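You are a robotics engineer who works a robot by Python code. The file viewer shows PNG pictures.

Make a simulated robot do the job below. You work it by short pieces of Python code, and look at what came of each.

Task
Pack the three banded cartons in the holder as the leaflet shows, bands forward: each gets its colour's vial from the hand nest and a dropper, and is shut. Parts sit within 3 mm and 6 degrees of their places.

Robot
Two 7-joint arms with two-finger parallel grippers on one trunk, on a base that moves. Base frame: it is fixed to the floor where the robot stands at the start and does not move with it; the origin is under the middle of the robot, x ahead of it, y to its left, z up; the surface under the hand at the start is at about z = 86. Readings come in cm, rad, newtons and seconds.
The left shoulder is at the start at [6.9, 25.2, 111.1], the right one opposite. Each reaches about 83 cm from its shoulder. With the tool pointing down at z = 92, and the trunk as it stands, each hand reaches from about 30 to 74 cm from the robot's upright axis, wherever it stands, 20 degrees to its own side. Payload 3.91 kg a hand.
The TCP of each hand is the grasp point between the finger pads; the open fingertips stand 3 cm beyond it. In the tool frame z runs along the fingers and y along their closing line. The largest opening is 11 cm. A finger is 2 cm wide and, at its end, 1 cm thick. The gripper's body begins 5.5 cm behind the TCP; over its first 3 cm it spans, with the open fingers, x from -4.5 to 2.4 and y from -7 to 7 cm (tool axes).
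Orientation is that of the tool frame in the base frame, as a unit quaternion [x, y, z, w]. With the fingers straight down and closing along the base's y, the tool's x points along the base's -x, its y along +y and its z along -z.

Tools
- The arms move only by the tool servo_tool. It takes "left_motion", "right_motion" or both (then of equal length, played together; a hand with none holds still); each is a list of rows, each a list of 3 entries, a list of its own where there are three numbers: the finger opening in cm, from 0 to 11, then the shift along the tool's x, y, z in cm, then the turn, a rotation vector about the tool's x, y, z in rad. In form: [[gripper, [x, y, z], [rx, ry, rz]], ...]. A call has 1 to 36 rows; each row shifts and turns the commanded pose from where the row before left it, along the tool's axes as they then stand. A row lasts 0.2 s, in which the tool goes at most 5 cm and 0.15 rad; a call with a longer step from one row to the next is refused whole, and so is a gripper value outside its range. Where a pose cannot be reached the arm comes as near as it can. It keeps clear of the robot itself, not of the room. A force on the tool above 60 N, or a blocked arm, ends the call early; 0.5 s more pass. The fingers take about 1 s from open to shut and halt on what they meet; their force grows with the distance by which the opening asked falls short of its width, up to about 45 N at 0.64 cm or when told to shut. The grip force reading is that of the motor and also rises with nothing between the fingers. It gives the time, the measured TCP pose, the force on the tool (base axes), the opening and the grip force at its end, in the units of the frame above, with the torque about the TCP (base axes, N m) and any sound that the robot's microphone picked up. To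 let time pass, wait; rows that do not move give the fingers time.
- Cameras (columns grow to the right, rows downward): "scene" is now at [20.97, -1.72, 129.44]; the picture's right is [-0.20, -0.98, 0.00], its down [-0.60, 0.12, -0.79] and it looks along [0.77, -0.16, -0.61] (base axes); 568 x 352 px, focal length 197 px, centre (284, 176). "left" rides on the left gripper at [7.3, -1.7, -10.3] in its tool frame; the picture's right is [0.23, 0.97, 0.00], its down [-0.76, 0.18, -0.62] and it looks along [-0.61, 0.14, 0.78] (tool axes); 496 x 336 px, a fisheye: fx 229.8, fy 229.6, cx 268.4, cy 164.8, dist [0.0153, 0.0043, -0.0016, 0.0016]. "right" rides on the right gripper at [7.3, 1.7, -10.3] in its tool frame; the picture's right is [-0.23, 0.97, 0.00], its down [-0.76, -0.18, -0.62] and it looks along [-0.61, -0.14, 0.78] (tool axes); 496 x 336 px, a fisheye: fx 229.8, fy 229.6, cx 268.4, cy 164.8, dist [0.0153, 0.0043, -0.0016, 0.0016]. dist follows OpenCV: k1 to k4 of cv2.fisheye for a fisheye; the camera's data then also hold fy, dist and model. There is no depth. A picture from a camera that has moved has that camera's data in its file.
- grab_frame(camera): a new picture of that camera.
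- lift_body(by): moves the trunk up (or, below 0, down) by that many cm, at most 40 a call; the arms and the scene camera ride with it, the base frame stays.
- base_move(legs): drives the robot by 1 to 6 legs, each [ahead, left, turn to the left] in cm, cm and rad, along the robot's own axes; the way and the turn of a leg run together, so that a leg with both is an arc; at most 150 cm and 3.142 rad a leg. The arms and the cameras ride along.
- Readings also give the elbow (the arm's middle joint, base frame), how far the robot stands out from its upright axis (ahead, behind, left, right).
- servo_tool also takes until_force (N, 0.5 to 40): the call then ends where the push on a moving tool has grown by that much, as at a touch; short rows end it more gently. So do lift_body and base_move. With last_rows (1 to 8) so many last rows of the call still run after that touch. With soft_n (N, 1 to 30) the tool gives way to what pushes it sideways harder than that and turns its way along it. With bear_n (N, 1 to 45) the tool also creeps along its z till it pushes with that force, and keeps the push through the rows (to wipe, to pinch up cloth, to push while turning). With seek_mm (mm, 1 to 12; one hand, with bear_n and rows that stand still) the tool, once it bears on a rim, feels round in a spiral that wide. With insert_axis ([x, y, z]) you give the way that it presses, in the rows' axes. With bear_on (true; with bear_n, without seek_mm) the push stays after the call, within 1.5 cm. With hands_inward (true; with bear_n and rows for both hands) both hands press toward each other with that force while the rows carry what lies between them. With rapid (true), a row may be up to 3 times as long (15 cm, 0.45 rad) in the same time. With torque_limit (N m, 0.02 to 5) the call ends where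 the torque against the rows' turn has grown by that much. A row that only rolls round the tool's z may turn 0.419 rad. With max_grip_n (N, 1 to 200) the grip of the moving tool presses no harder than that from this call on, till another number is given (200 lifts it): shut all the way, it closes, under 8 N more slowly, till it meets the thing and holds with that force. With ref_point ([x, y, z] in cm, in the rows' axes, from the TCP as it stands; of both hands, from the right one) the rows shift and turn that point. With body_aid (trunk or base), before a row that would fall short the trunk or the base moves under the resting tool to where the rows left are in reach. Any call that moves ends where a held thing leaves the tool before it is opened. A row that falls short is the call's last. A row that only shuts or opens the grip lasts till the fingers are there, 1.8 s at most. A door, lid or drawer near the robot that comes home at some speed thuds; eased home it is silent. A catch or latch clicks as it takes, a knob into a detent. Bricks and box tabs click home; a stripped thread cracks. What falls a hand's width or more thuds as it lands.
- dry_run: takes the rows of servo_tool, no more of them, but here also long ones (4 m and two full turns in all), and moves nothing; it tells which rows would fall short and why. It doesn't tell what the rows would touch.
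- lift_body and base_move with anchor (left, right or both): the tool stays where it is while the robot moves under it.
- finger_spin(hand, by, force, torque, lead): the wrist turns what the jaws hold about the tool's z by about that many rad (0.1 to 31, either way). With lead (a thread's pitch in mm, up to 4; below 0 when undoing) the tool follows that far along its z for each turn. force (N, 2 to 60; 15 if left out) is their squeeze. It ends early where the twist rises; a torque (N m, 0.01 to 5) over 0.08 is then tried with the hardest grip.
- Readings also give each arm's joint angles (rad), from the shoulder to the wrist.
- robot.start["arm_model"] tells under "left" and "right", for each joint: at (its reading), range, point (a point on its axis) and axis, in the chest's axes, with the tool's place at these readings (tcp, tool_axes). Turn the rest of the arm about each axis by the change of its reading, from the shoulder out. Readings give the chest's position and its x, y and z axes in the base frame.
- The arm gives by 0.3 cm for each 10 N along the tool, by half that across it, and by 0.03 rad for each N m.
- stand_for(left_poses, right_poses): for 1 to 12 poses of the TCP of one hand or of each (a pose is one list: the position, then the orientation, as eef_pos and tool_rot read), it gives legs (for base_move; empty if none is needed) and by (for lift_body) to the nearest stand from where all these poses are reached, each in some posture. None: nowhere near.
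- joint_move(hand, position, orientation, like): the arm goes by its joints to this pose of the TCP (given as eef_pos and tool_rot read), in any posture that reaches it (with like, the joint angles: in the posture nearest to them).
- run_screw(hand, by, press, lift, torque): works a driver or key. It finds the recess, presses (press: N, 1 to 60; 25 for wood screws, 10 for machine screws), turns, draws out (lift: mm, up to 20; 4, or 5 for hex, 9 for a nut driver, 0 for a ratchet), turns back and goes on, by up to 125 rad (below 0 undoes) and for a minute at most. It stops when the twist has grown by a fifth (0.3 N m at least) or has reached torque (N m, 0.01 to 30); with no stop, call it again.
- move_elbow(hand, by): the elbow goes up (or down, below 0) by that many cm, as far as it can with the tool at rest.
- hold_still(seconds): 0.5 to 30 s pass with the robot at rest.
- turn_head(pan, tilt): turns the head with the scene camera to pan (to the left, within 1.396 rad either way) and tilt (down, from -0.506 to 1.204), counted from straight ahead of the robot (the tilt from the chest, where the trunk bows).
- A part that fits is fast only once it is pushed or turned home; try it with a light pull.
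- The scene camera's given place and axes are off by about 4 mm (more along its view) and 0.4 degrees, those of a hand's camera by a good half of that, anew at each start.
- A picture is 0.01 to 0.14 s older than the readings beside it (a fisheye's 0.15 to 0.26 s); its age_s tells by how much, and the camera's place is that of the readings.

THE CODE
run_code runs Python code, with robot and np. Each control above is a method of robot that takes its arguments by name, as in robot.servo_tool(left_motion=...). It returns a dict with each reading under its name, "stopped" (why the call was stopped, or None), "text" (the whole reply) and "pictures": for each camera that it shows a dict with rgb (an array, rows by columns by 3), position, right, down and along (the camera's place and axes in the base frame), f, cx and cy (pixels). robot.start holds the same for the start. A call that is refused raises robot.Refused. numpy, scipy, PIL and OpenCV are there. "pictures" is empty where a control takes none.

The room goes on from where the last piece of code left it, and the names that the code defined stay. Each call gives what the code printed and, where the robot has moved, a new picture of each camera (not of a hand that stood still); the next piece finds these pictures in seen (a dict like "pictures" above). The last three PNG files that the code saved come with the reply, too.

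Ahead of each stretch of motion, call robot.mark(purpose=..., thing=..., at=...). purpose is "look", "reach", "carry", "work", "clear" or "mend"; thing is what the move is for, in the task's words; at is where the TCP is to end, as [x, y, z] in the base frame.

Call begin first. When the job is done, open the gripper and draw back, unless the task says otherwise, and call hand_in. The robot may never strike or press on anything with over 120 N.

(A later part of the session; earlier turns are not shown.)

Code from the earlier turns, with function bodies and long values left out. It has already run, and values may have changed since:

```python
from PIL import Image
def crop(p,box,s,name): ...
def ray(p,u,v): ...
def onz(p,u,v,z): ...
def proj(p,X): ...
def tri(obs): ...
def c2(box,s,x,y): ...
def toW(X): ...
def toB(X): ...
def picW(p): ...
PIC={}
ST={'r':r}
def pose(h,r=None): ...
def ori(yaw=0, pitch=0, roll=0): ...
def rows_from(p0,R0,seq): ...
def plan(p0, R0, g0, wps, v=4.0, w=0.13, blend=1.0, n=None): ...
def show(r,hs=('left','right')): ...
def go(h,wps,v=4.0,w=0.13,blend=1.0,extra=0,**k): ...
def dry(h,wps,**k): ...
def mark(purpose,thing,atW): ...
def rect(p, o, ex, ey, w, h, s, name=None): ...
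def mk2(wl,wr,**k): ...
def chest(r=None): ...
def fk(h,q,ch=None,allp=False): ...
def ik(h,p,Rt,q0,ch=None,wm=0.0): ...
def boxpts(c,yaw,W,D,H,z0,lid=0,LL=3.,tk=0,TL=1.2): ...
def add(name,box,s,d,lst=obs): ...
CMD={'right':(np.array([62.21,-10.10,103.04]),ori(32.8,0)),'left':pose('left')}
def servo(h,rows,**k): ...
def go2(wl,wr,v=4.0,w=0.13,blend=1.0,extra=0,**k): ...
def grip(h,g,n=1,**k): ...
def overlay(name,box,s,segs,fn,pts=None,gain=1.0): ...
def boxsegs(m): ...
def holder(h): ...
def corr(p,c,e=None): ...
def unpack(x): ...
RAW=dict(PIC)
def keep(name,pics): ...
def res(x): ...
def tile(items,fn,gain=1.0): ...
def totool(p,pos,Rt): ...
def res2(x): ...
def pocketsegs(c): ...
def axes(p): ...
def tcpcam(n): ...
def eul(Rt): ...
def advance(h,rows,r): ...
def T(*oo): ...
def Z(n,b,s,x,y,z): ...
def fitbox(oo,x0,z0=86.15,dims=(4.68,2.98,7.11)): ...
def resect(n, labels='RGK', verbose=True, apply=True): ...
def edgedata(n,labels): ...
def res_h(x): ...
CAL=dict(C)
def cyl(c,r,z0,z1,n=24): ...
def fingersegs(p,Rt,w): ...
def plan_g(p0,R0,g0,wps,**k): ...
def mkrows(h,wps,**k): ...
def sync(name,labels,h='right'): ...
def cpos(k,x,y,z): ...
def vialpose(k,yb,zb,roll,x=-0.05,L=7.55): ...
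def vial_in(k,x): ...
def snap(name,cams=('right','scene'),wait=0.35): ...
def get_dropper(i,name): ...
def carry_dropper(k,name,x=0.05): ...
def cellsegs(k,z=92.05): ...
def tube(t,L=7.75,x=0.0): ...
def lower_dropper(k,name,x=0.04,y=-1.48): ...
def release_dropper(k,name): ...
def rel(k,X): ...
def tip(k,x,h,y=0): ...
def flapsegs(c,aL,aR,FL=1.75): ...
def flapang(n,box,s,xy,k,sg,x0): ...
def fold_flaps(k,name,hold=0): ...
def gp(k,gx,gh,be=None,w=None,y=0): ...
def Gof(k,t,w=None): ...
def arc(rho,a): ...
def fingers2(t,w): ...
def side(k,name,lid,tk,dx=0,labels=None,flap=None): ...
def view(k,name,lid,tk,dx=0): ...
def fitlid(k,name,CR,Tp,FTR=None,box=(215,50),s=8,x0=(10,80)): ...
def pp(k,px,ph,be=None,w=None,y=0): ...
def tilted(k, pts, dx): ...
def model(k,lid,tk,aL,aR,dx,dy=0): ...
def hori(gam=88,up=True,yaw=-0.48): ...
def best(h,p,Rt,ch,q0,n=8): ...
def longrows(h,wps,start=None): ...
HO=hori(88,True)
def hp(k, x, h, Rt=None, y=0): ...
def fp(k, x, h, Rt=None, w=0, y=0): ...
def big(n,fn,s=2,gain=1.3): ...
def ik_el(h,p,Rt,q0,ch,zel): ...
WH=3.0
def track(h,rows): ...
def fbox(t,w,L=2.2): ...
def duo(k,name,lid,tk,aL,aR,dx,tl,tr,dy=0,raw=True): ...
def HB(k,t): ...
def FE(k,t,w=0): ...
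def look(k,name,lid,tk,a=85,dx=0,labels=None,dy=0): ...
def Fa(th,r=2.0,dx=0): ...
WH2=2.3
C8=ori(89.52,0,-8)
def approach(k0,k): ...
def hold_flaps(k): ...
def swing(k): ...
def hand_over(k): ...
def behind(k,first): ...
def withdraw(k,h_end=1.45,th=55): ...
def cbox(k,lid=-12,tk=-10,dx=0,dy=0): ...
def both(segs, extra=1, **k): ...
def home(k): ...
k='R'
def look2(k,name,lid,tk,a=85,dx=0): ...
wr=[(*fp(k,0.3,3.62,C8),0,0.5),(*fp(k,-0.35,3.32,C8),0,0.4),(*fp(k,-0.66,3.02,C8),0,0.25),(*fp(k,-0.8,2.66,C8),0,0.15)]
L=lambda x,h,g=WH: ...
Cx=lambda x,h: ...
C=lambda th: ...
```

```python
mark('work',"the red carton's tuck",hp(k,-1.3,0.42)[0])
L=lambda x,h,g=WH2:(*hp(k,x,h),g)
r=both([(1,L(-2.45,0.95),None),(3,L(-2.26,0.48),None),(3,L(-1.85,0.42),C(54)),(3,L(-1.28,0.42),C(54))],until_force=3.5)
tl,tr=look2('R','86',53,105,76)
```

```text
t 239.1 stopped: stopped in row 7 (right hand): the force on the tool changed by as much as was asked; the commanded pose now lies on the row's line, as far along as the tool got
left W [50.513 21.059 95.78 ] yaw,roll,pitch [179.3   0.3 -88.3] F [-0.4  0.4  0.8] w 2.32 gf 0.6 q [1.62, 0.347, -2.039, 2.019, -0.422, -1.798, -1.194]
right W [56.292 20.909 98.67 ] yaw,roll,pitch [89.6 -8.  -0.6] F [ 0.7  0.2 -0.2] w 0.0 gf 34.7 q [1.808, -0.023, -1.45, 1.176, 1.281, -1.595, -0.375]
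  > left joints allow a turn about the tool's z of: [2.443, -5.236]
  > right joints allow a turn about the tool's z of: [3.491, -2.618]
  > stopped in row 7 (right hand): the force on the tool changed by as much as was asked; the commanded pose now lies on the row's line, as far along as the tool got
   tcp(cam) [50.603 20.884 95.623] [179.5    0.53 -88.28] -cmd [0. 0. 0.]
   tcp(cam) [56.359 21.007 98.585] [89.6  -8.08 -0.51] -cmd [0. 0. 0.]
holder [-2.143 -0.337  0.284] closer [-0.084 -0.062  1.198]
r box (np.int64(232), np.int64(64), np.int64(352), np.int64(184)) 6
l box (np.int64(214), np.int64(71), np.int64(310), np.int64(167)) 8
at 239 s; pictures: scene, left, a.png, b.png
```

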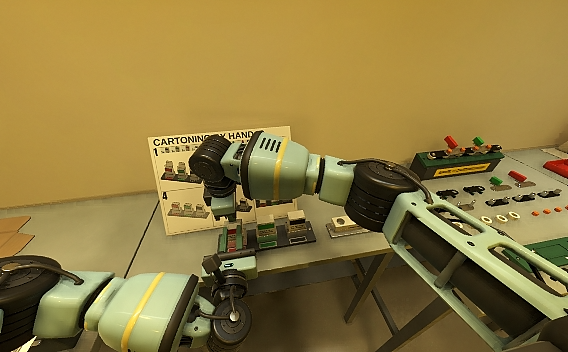

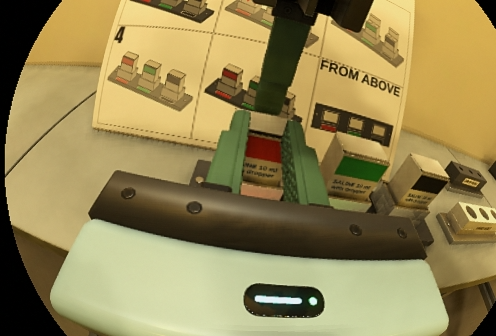

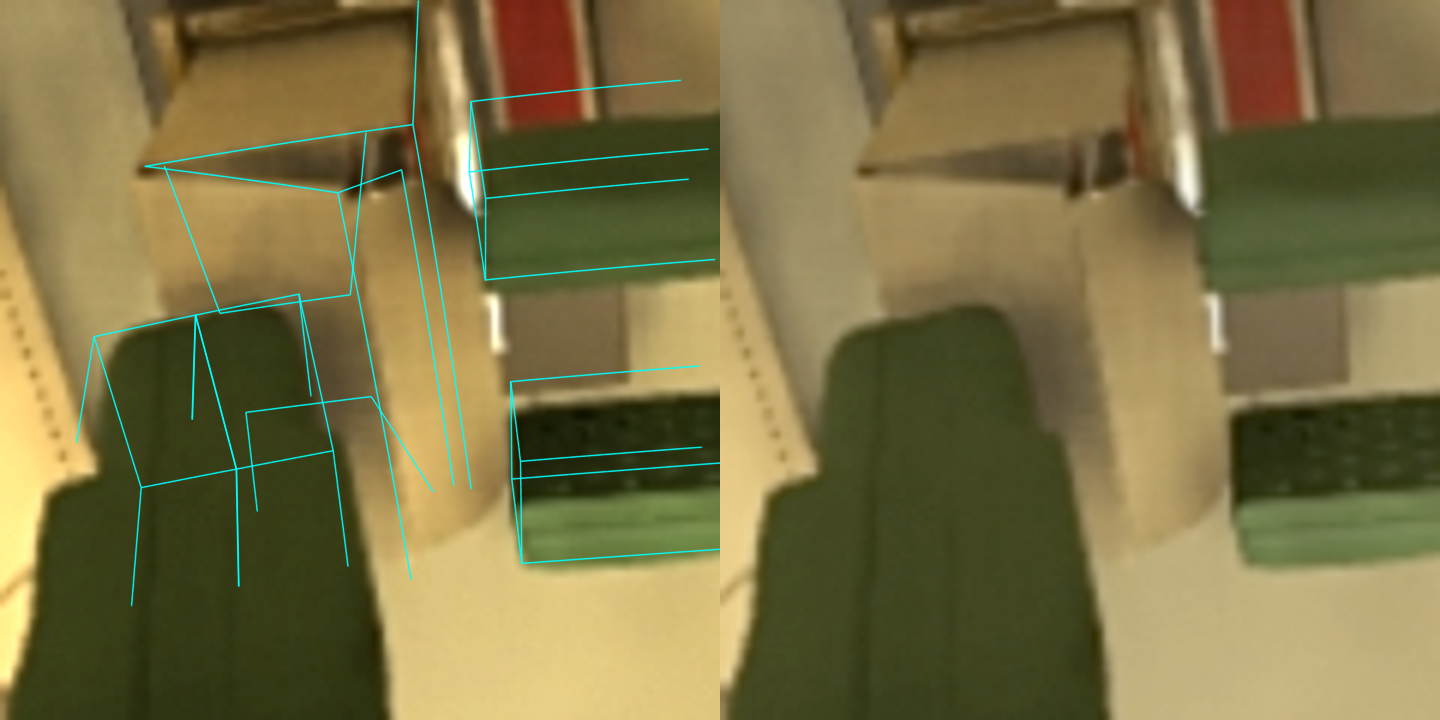

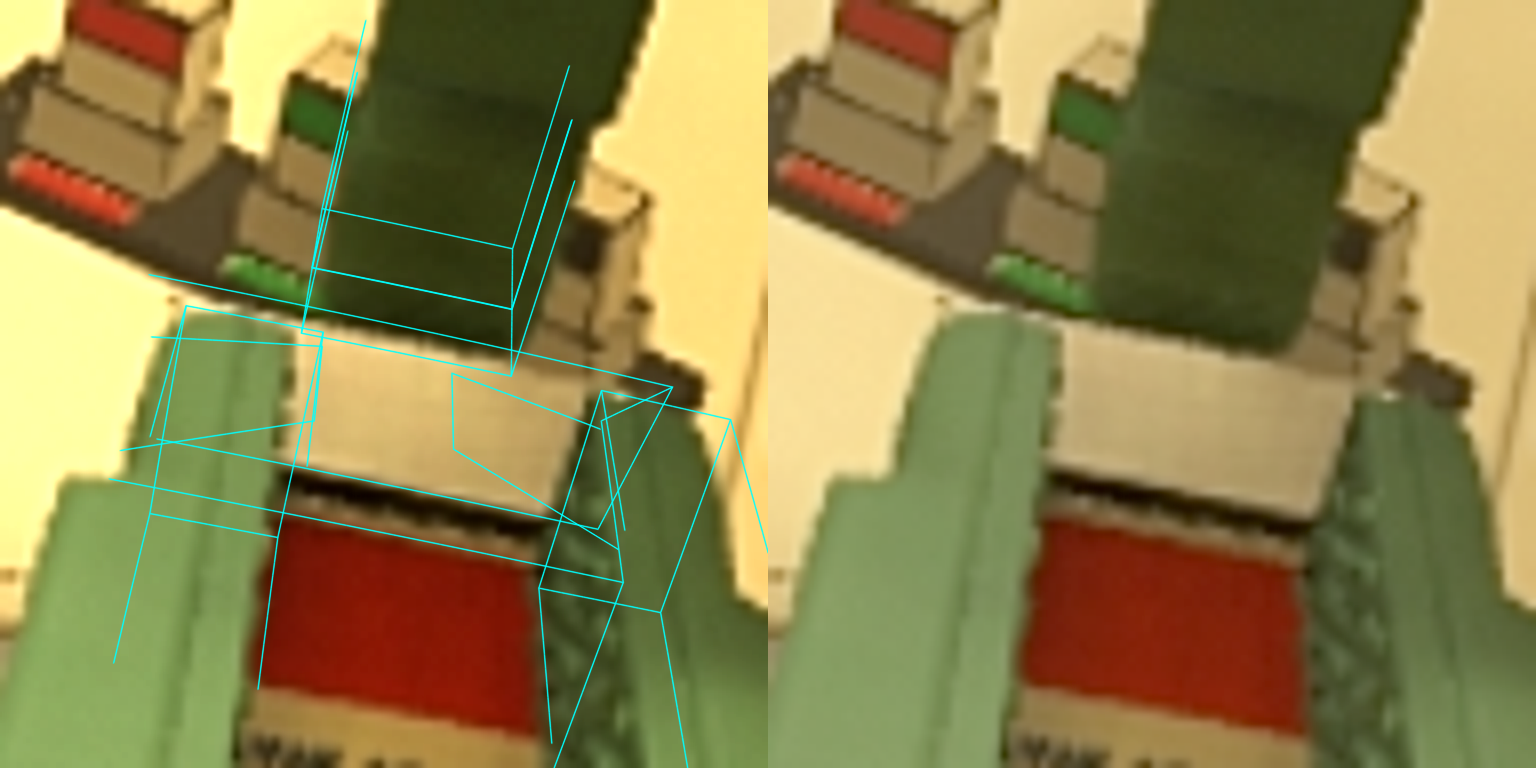

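```python
CMD['left']=(np.array([50.54,20.95,95.70]),tl[1]);CMD['right']=(np.array([56.27,20.94,98.62]),tr[1])
print(HB(k,CMD['left']),FE(k,CMD['right']))
mark('work',"the red carton's tuck",hp(k,-1.3,0.42)[0])
r=both([(2,L(-2.02,0.25),C(52)),(2,L(-1.72,0.28),C(47)),(3,L(-1.3,0.42),C(49))],until_force=4)
tl,tr=look2('R','87',50,105,74)
```

```text
[-2.177 -0.101  0.36 ] [-0.103 -0.079  1.242]
t 241.1 stopped: None
left W [51.677 21.051 96.07 ] yaw,roll,pitch [179.5  -0.2 -88. ] F [ 0.5 -1.   0.4] w 2.32 gf 0.1 q [1.632, 0.356, -2.028, 2.005, -0.403, -1.766, -1.201]
right W [56.49  21.012 98.98 ] yaw,roll,pitch [89.4 -8.2 -0. ] F [ 0.3  0.3 -0.4] w 0.0 gf 35.0 q [1.812, -0.021, -1.443, 1.175, 1.281, -1.593, -0.379]
  > left joints allow a turn about the tool's z of: [2.443, -5.236]
  > right joints allow a turn about the tool's z of: [3.491, -2.618]
  > heard: thud
   tcp(cam) [51.413 21.24  95.914] [179.62  -0.1  -87.92] -cmd [-0.01   0.208  0.14 ]
   tcp(cam) [56.484 20.989 98.876] [89.53 -8.17  0.09] -cmd [ 0.136 -0.002 -0.006]
holder [-1.342  0.045  0.556] closer [ 0.046 -0.047  1.487]
r box (np.int64(234), np.int64(62), np.int64(354), np.int64(182)) 6
l box (np.int64(218), np.int64(81), np.int64(314), np.int64(177)) 8
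at 241 s; pictures: scene, right, left, a.png, b.png
```

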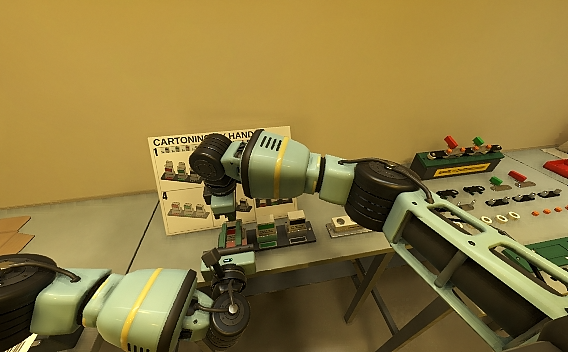

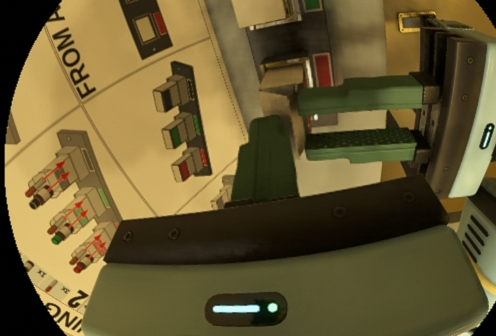

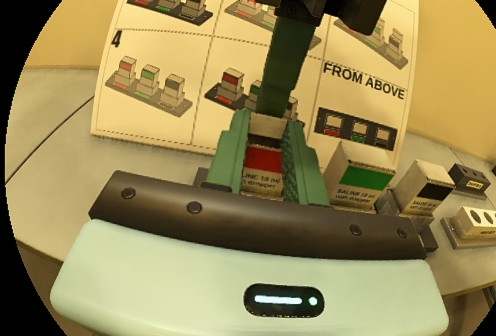

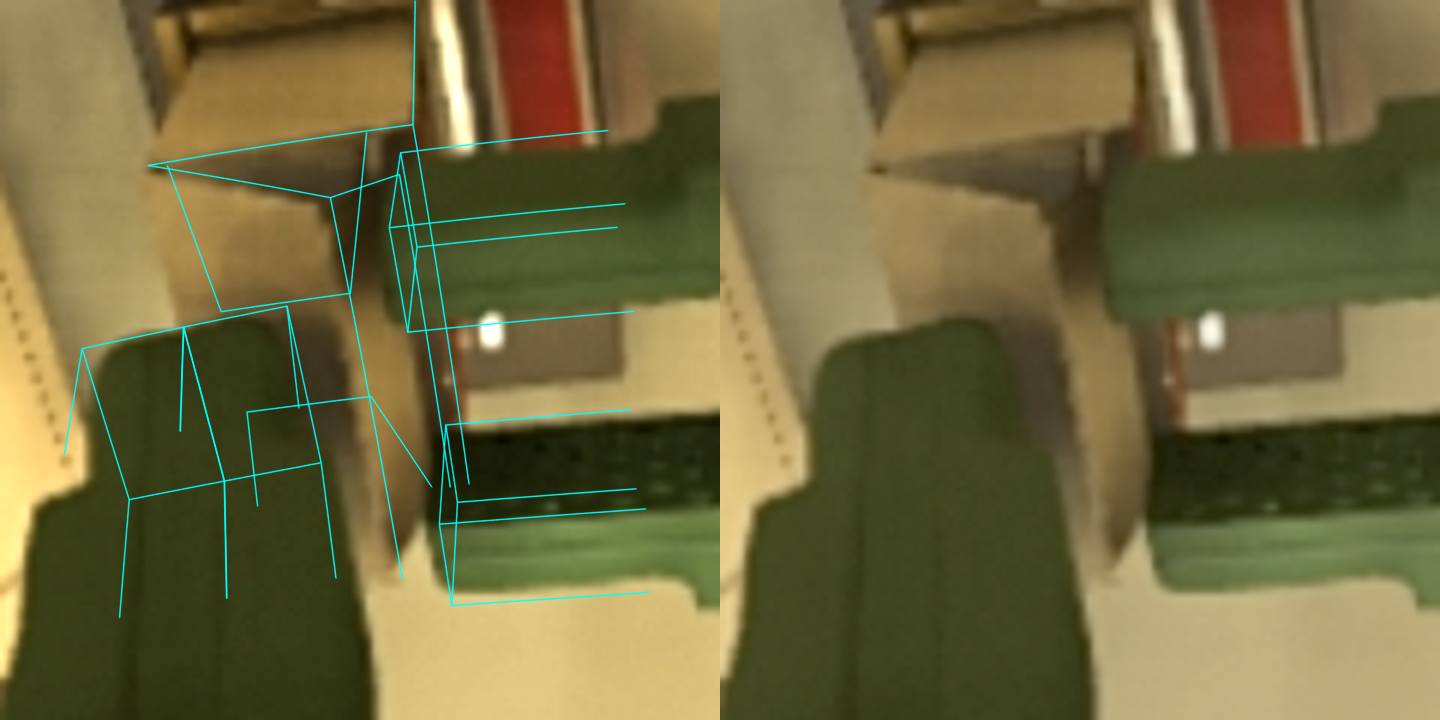

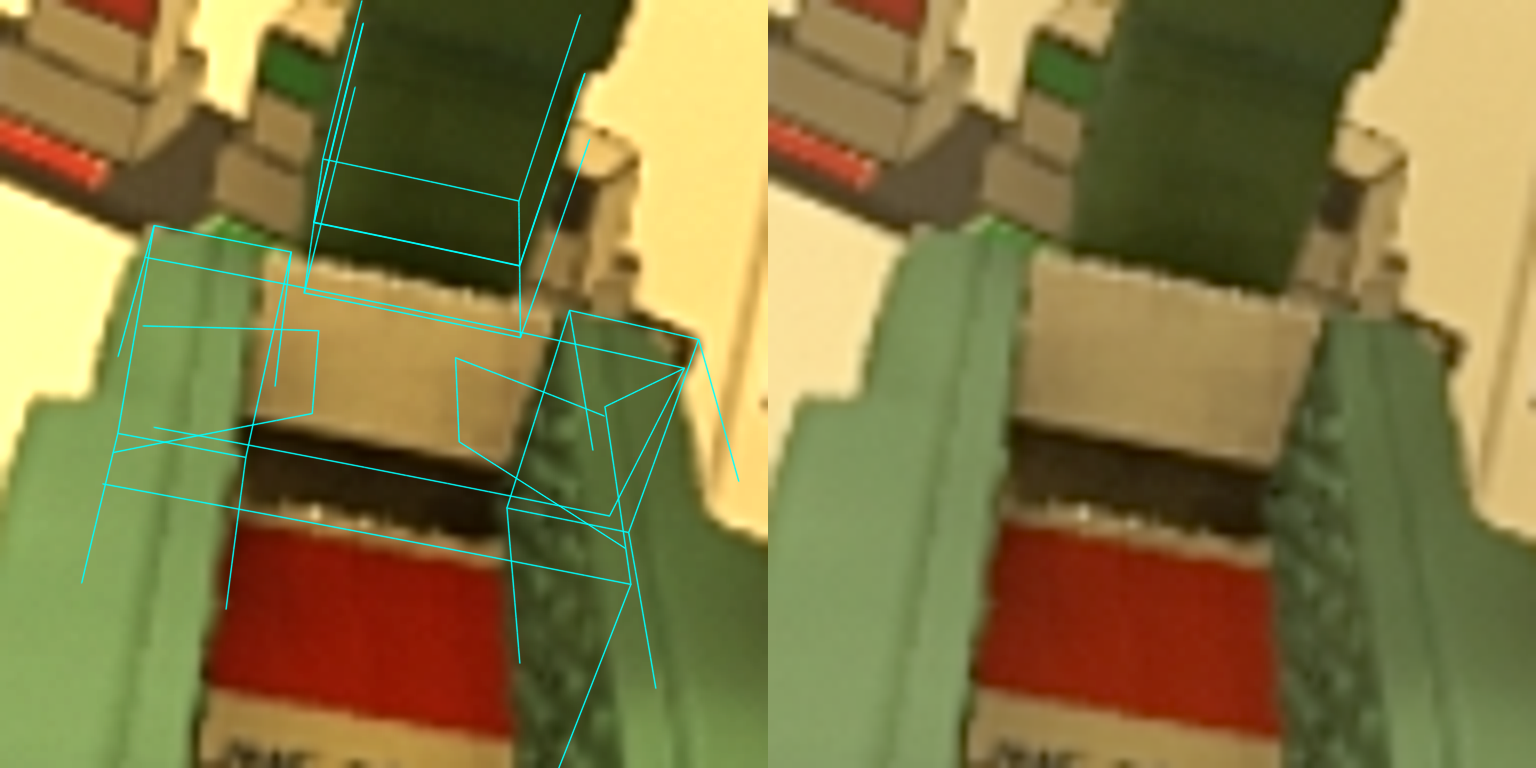

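```python
mark('work',"the red carton's lid",fp(k,*Fa(68),C8)[0])
r=both([(2,L(-1.36,0.33),C(55)),(2,None,C(62)),(2,None,C(68))],until_force=3.5)
tl,tr=look2('R','88',66,105,82)
```

```text
t 242.8 stopped: None
left W [51.589 21.201 95.82 ] yaw,roll,pitch [179.5  -0.2 -87.9] F [ 0.1  0.2 -0.2] w 2.32 gf 0.1 q [1.628, 0.356, -2.03, 2.005, -0.407, -1.77, -1.201]
right W [56.071 21.082 98.32 ] yaw,roll,pitch [89.4 -8.2 -0. ] F [ 0.5 -0.2 -1. ] w 0.0 gf 34.6 q [1.799, -0.017, -1.449, 1.194, 1.274, -1.588, -0.363]
  > left joints allow a turn about the tool's z of: [2.443, -5.236]
  > right joints allow a turn about the tool's z of: [3.491, -2.618]
   tcp(cam) [51.426 21.231 95.739] [179.43  -0.07 -87.89] -cmd [0.063 0.198 0.055]
   tcp(cam) [55.922 21.098 98.304] [89.5  -8.16  0.16] -cmd [-0.073  0.105 -0.02 ]
holder [-1.33   0.025  0.379] closer [-0.518  0.062  0.915]
r box (np.int64(225), np.int64(65), np.int64(345), np.int64(185)) 6
l box (np.int64(219), np.int64(79), np.int64(315), np.int64(175)) 8
at 243 s; pictures: scene, right, a.png, b.png
```

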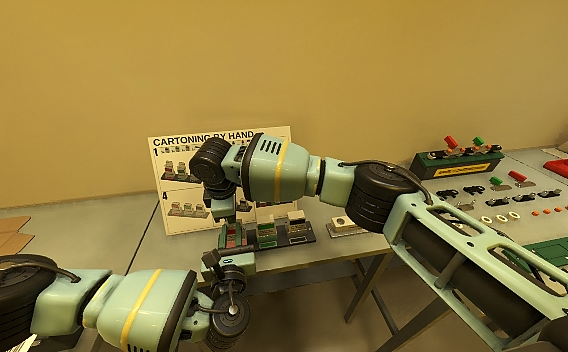

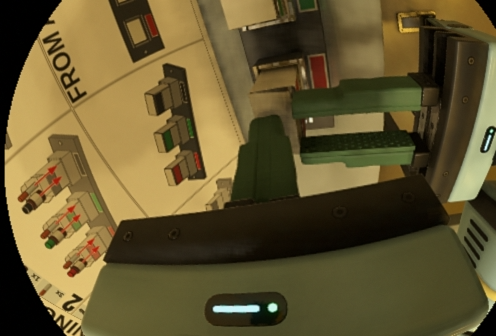

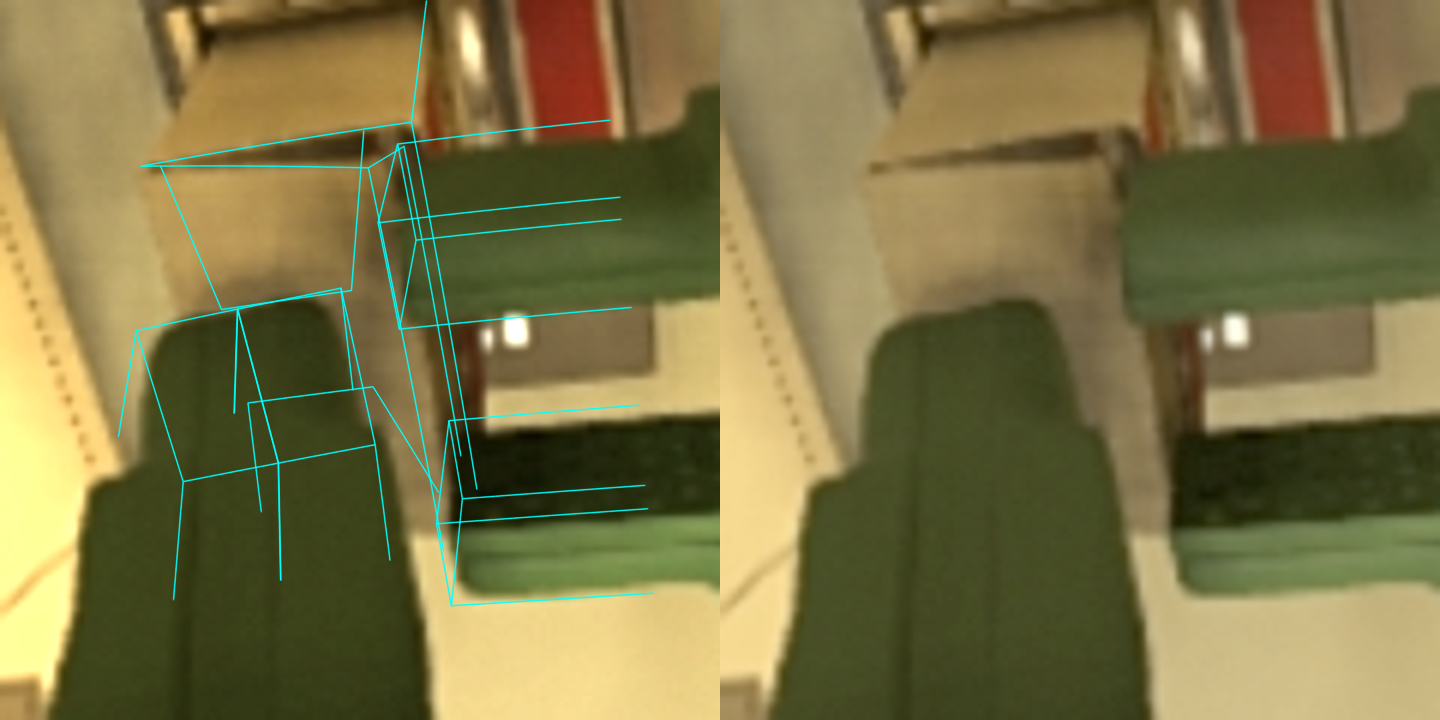

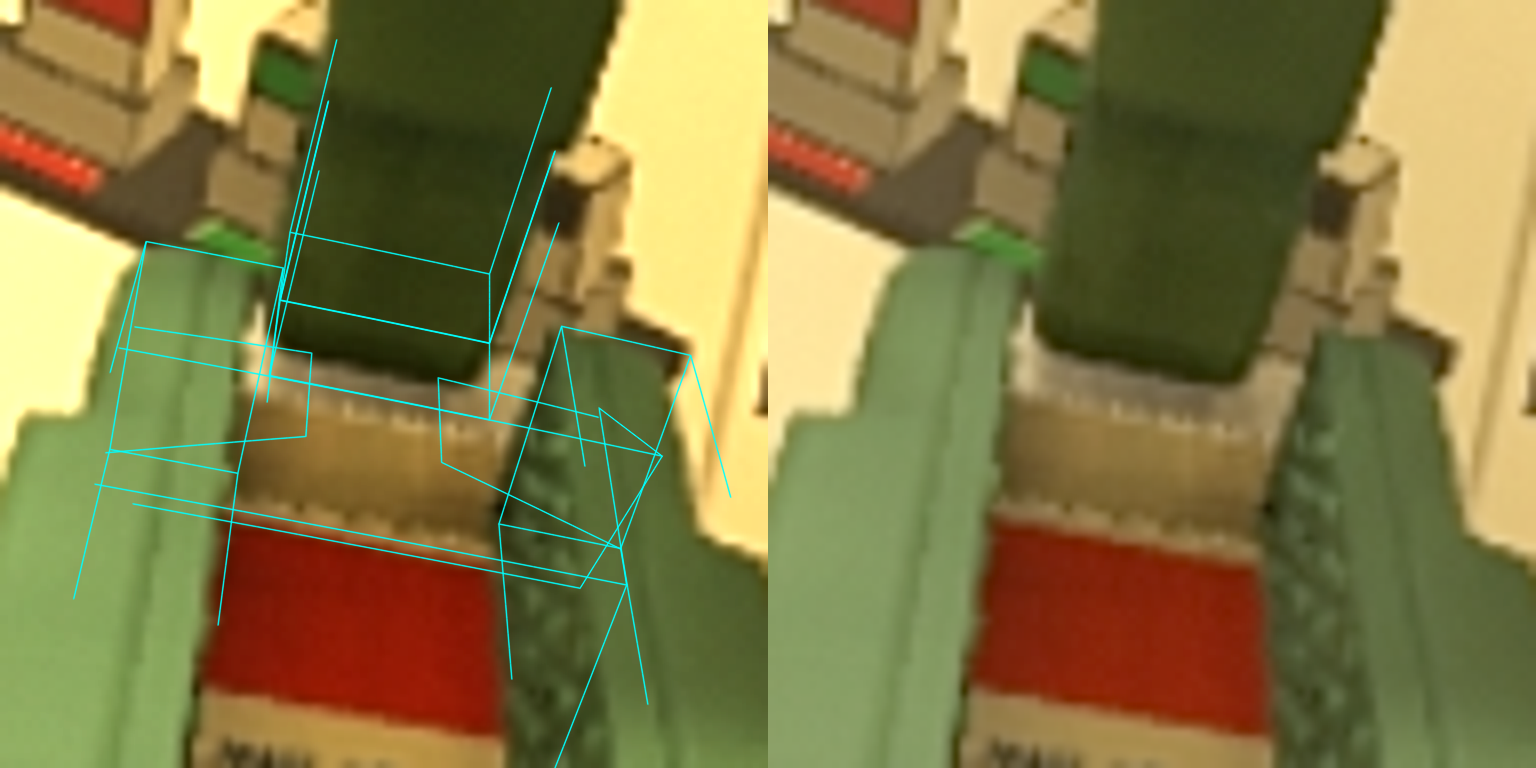

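```python
mark('work',"the red carton's lid",fp(k,-0.6,0.4,C8)[0])
r=both([(1,L(-1.55,0.36),Cx(-0.45,0.8)),(3,L(-3.2,0.7,WH),Cx(-0.55,0.55))],extra=0,until_force=4)
if not r['stopped']:
    r=servo('right',[[0,[0,0,0],[0,0,0]]]*5,bear_n=5)
tl,tr=look2('R','89',90,90,88)
```

```text
t 244.1 stopped: None
left W [49.699 21.259 96.22 ] yaw,roll,pitch [179.4  -0.2 -87.9] F [-0.2 -0.4  0.1] w 3.01 gf 0.1 q [1.62, 0.354, -2.033, 2.059, -0.421, -1.824, -1.222]
right W [55.767 21.052 98.   ] yaw,roll,pitch [89.4 -8.2 -0. ] F [-0.6  0.8  0.1] w 0.0 gf 34.7 q [1.792, -0.012, -1.452, 1.208, 1.269, -1.587, -0.356]
  > left joints allow a turn about the tool's z of: [2.443, -5.236]
  > right joints allow a turn about the tool's z of: [3.491, -2.618]
   tcp(cam) [49.611 21.234 96.239] [179.55  -0.05 -87.94] -cmd [0.088 0.186 0.184]
   tcp(cam) [55.856 21.059 98.087] [89.56 -8.12  0.13] -cmd [0.028 0.064 0.161]
t 245.2 stopped: None
right W [55.902 21.02  97.78 ] yaw,roll,pitch [89.4 -8.3 -0.1] F [0.2 0.1 5.5] w 0.0 gf 34.7 q [1.789, -0.014, -1.452, 1.199, 1.265, -1.583, -0.361]
  > right joints allow a turn about the tool's z of: [3.491, -2.618]
  > heard: thud
   tcp(cam) [55.945 21.083 97.791] [89.53 -8.12  0.07] -cmd [ 0.117  0.088 -0.136]
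holder [-3.142 -0.004  0.879] closer [-0.496  0.042  0.403]
r box (np.int64(224), np.int64(70), np.int64(344), np.int64(190)) 6
l box (np.int64(217), np.int64(72), np.int64(313), np.int64(168)) 8
at 245 s; pictures: scene, right, left, a.png, b.png
```

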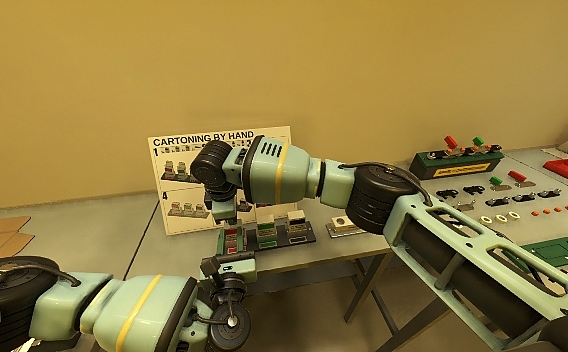

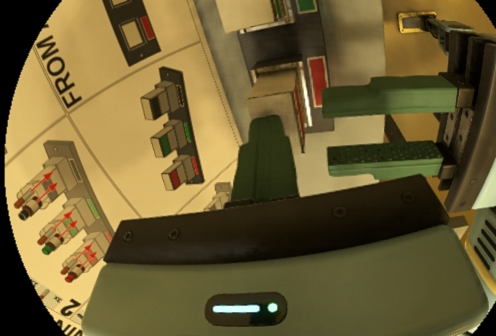

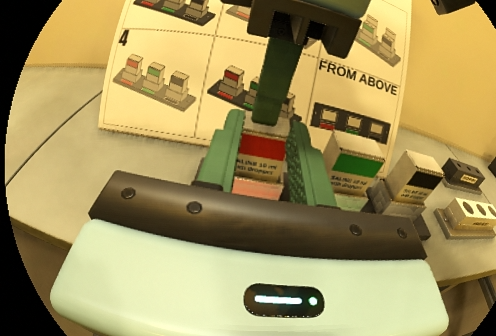

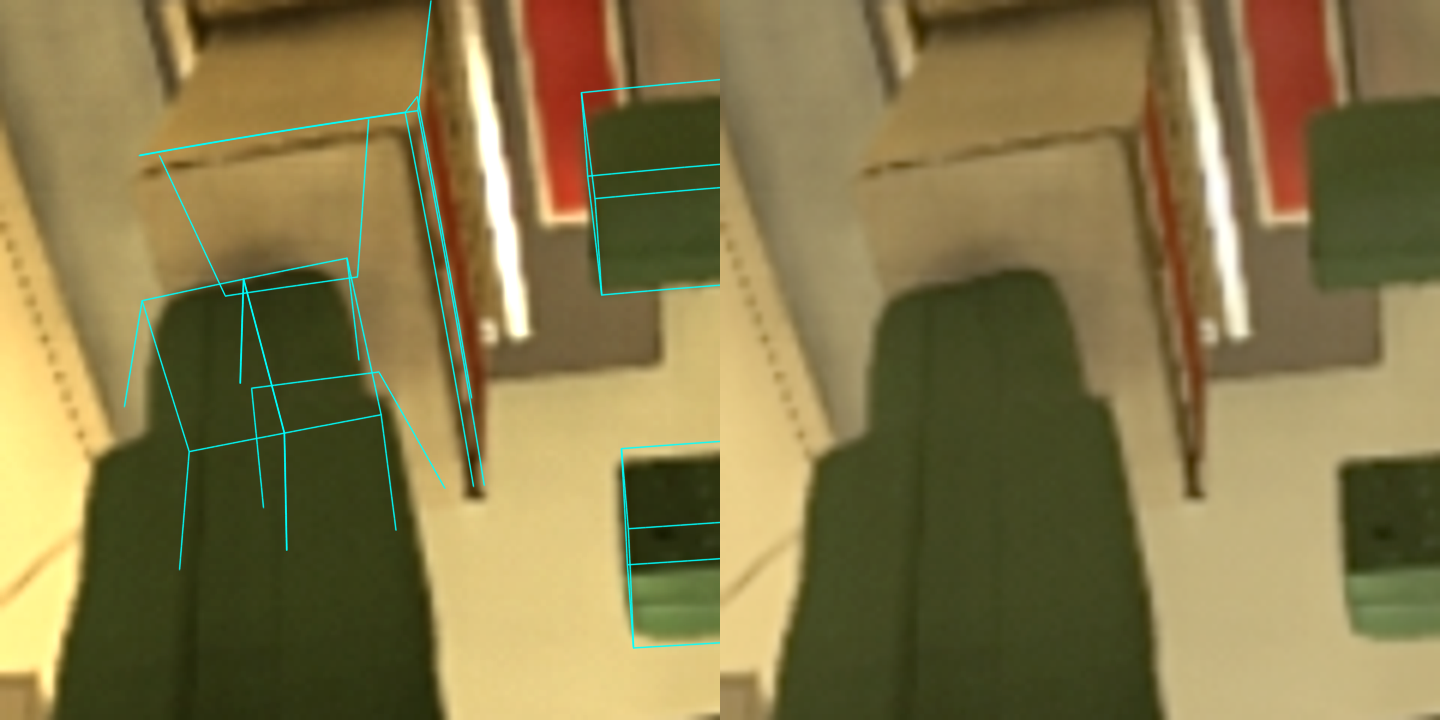

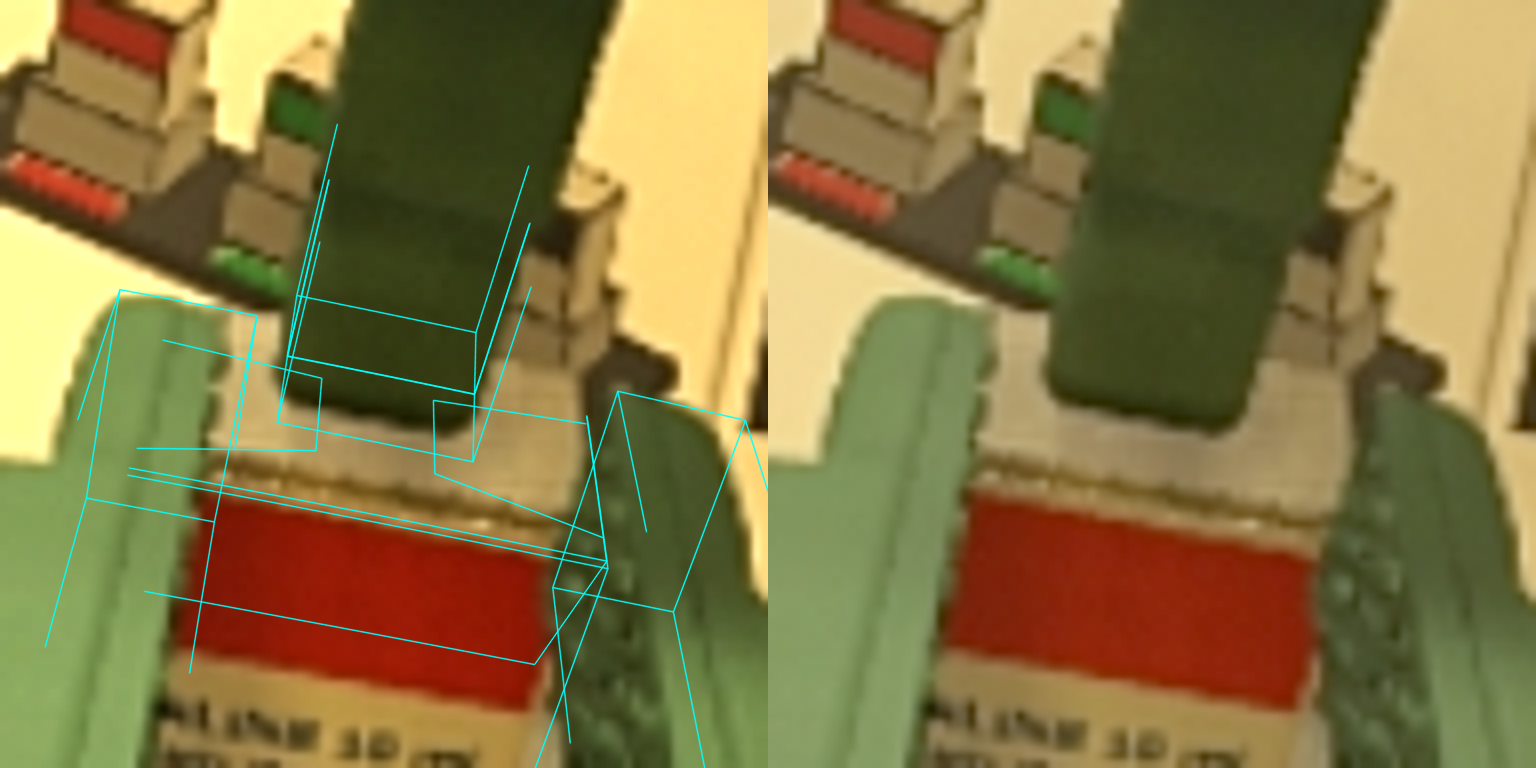

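```python
CMD['right']=(tr[0]+[0,0,-0.15],tr[1])
pr=np.array([55.0,5.0,107.5]);pl=np.array([44.5,17.0,100.5])
wr=[(tr[0]+[0,0,3.0],C8,0,1.5),(tr[0]+[-0.3,-5,7.5],C8,9,3.5),(pr,C8,9,3.5)]
wl=[(CMD['left'][0]+[-2,0,0.5],HO,9),(pl,HO,9)]
a,b=mk2(wl,wr);d=robot.dry_run(left_motion=a,right_motion=b);print(d['text'])
if 'every row' in d['text']:
    mark('clear','the three shut cartons',pr)
    r=go2(wl,wr,extra=1)
    snap('90',('right','left','scene'))
    t=resect('90r','RGK');t2=resect('90l','RGK')
    big('90r','a.png');big('90l','b.png');tile([('90s',(205,195,335,265),9)],'c.png',1.2)
```

```text
every row is in reach
t 247.4 stopped: None
left W [ 44.814  17.102 100.58 ] yaw,roll,pitch [-179.9   -0.3  -88. ] F [-0.7  1.   0.2] w 8.99 gf 0.0 q [1.351, 0.29, -1.724, 2.171, -0.613, -1.899, -1.627]
right W [ 55.041   5.022 107.62 ] yaw,roll,pitch [89.6 -8.1  0.2] F [ 0.1 -0.6 -0.7] w 9.01 gf 0.1 q [1.888, 0.435, -1.314, 1.609, 1.414, -1.754, -0.417]
  > left joints allow a turn about the tool's z of: [1.571, -4.887]
  > right joints allow a turn about the tool's z of: [3.491, -2.443]
   tcp(cam) [ 44.64   17.015 100.694] [179.95  -0.08 -87.92] -cmd [0.14  0.015 0.194]
   tcp(cam) [ 55.067   5.108 107.426] [89.66 -8.08  0.37] -cmd [ 0.067  0.108 -0.074]
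90r n 90 rms 0.2 e [-0.074 -0.043  0.008 -0.006  0.049 -0.044] TCP [ 54.989   5.061 107.431] [89.62 -8.03  0.36]
resect: too few
at 247 s; pictures: scene, right, left, a.png, b.png, c.png
```

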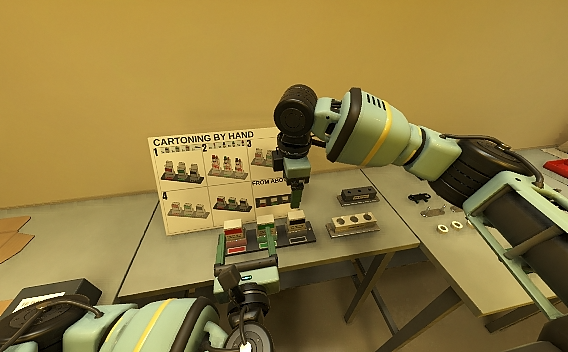

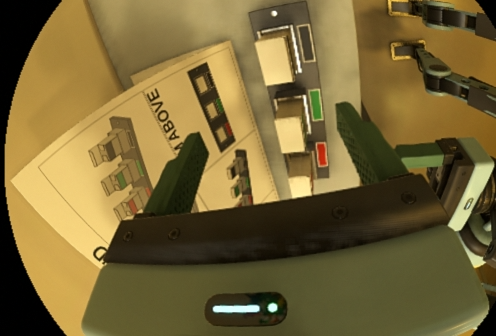

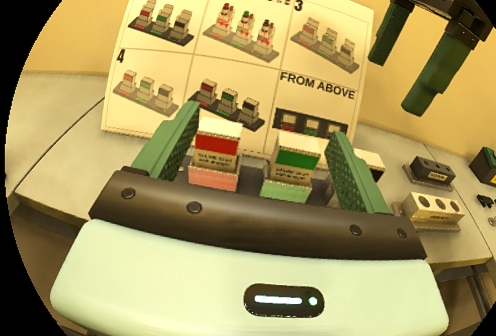

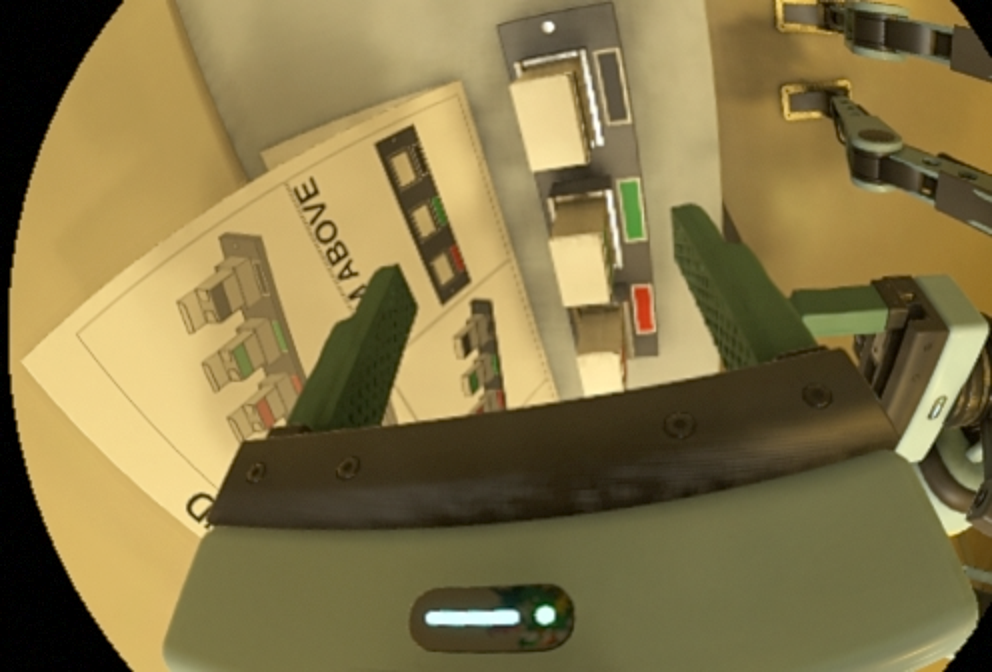

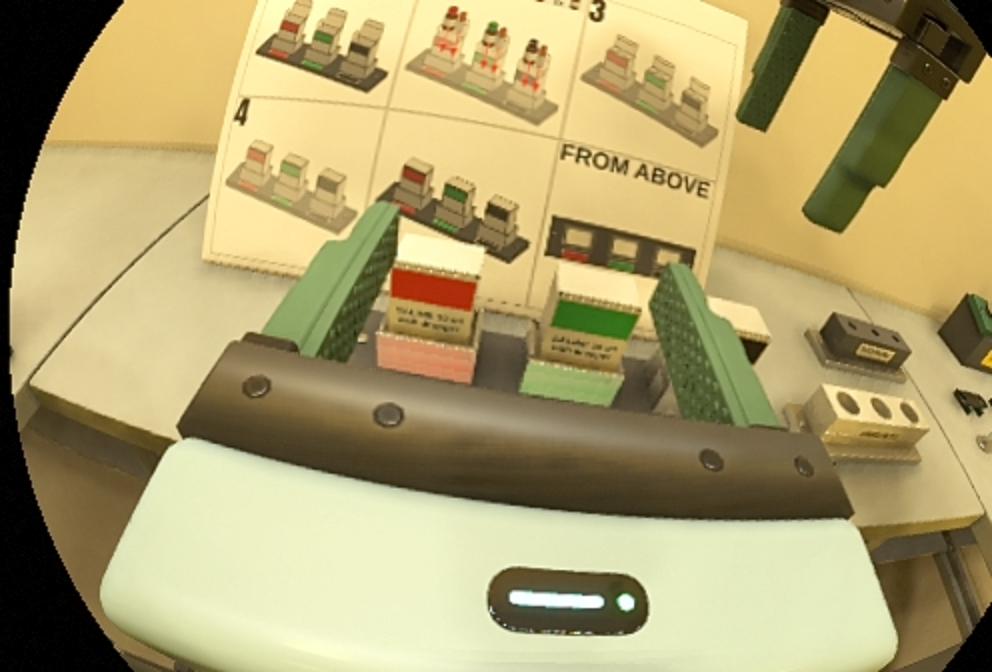

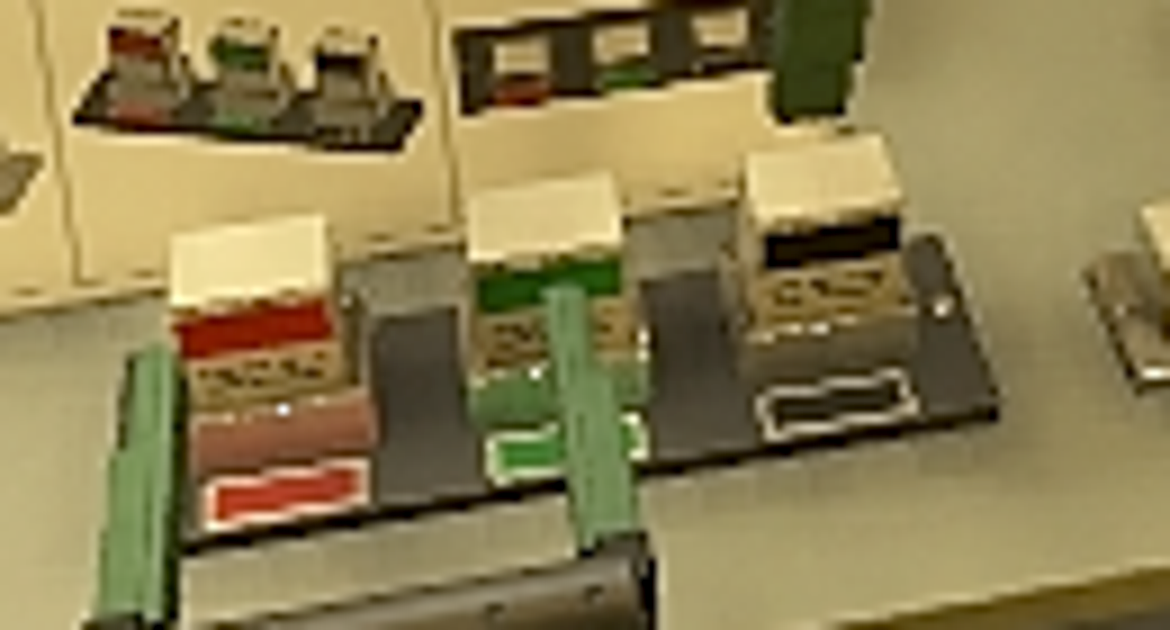

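```python
segs=[]
for k in 'RGK':
    top=[cpos(k,x,y,94.25+0.3) for x,y in((-1.35,-2.36),(-1.35,2.36),(1.49,2.36),(1.49,-2.36))]
    segs+=list(zip(top,top[1:]+top[:1]))
    segs+=[(cpos(k,-1.49,-2.38,94.36),cpos(k,-1.49,2.38,94.36))]
    segs+=[(cpos(k,-1.49,y,94.36),cpos(k,-1.49,y,90)) for y in(-2.38,2.38)]
overlay('90r',(245,20,335,205),6,segs,'t1.png',gain=0.95);tile([('90r',(245,20,335,205),6)],'t2.png',0.9)
Image.fromarray(np.hstack([np.array(Image.open('t1.png')),np.array(Image.open('t2.png'))])).save('a.png')
overlay('90l',(185,105,395,205),7,segs,'t1.png',gain=0.95);tile([('90l',(185,105,395,205),7)],'t2.png',0.8)
Image.fromarray(np.vstack([np.array(Image.open('t1.png')),np.array(Image.open('t2.png'))])).save('b.png')
import os;os.remove('t1.png');os.remove('t2.png')
print(toW(np.array(ST['r']['left_elbow'])))
```

```text
[ 33.466  46.725 101.06 ]
at 247 s; pictures: a.png, b.png
```

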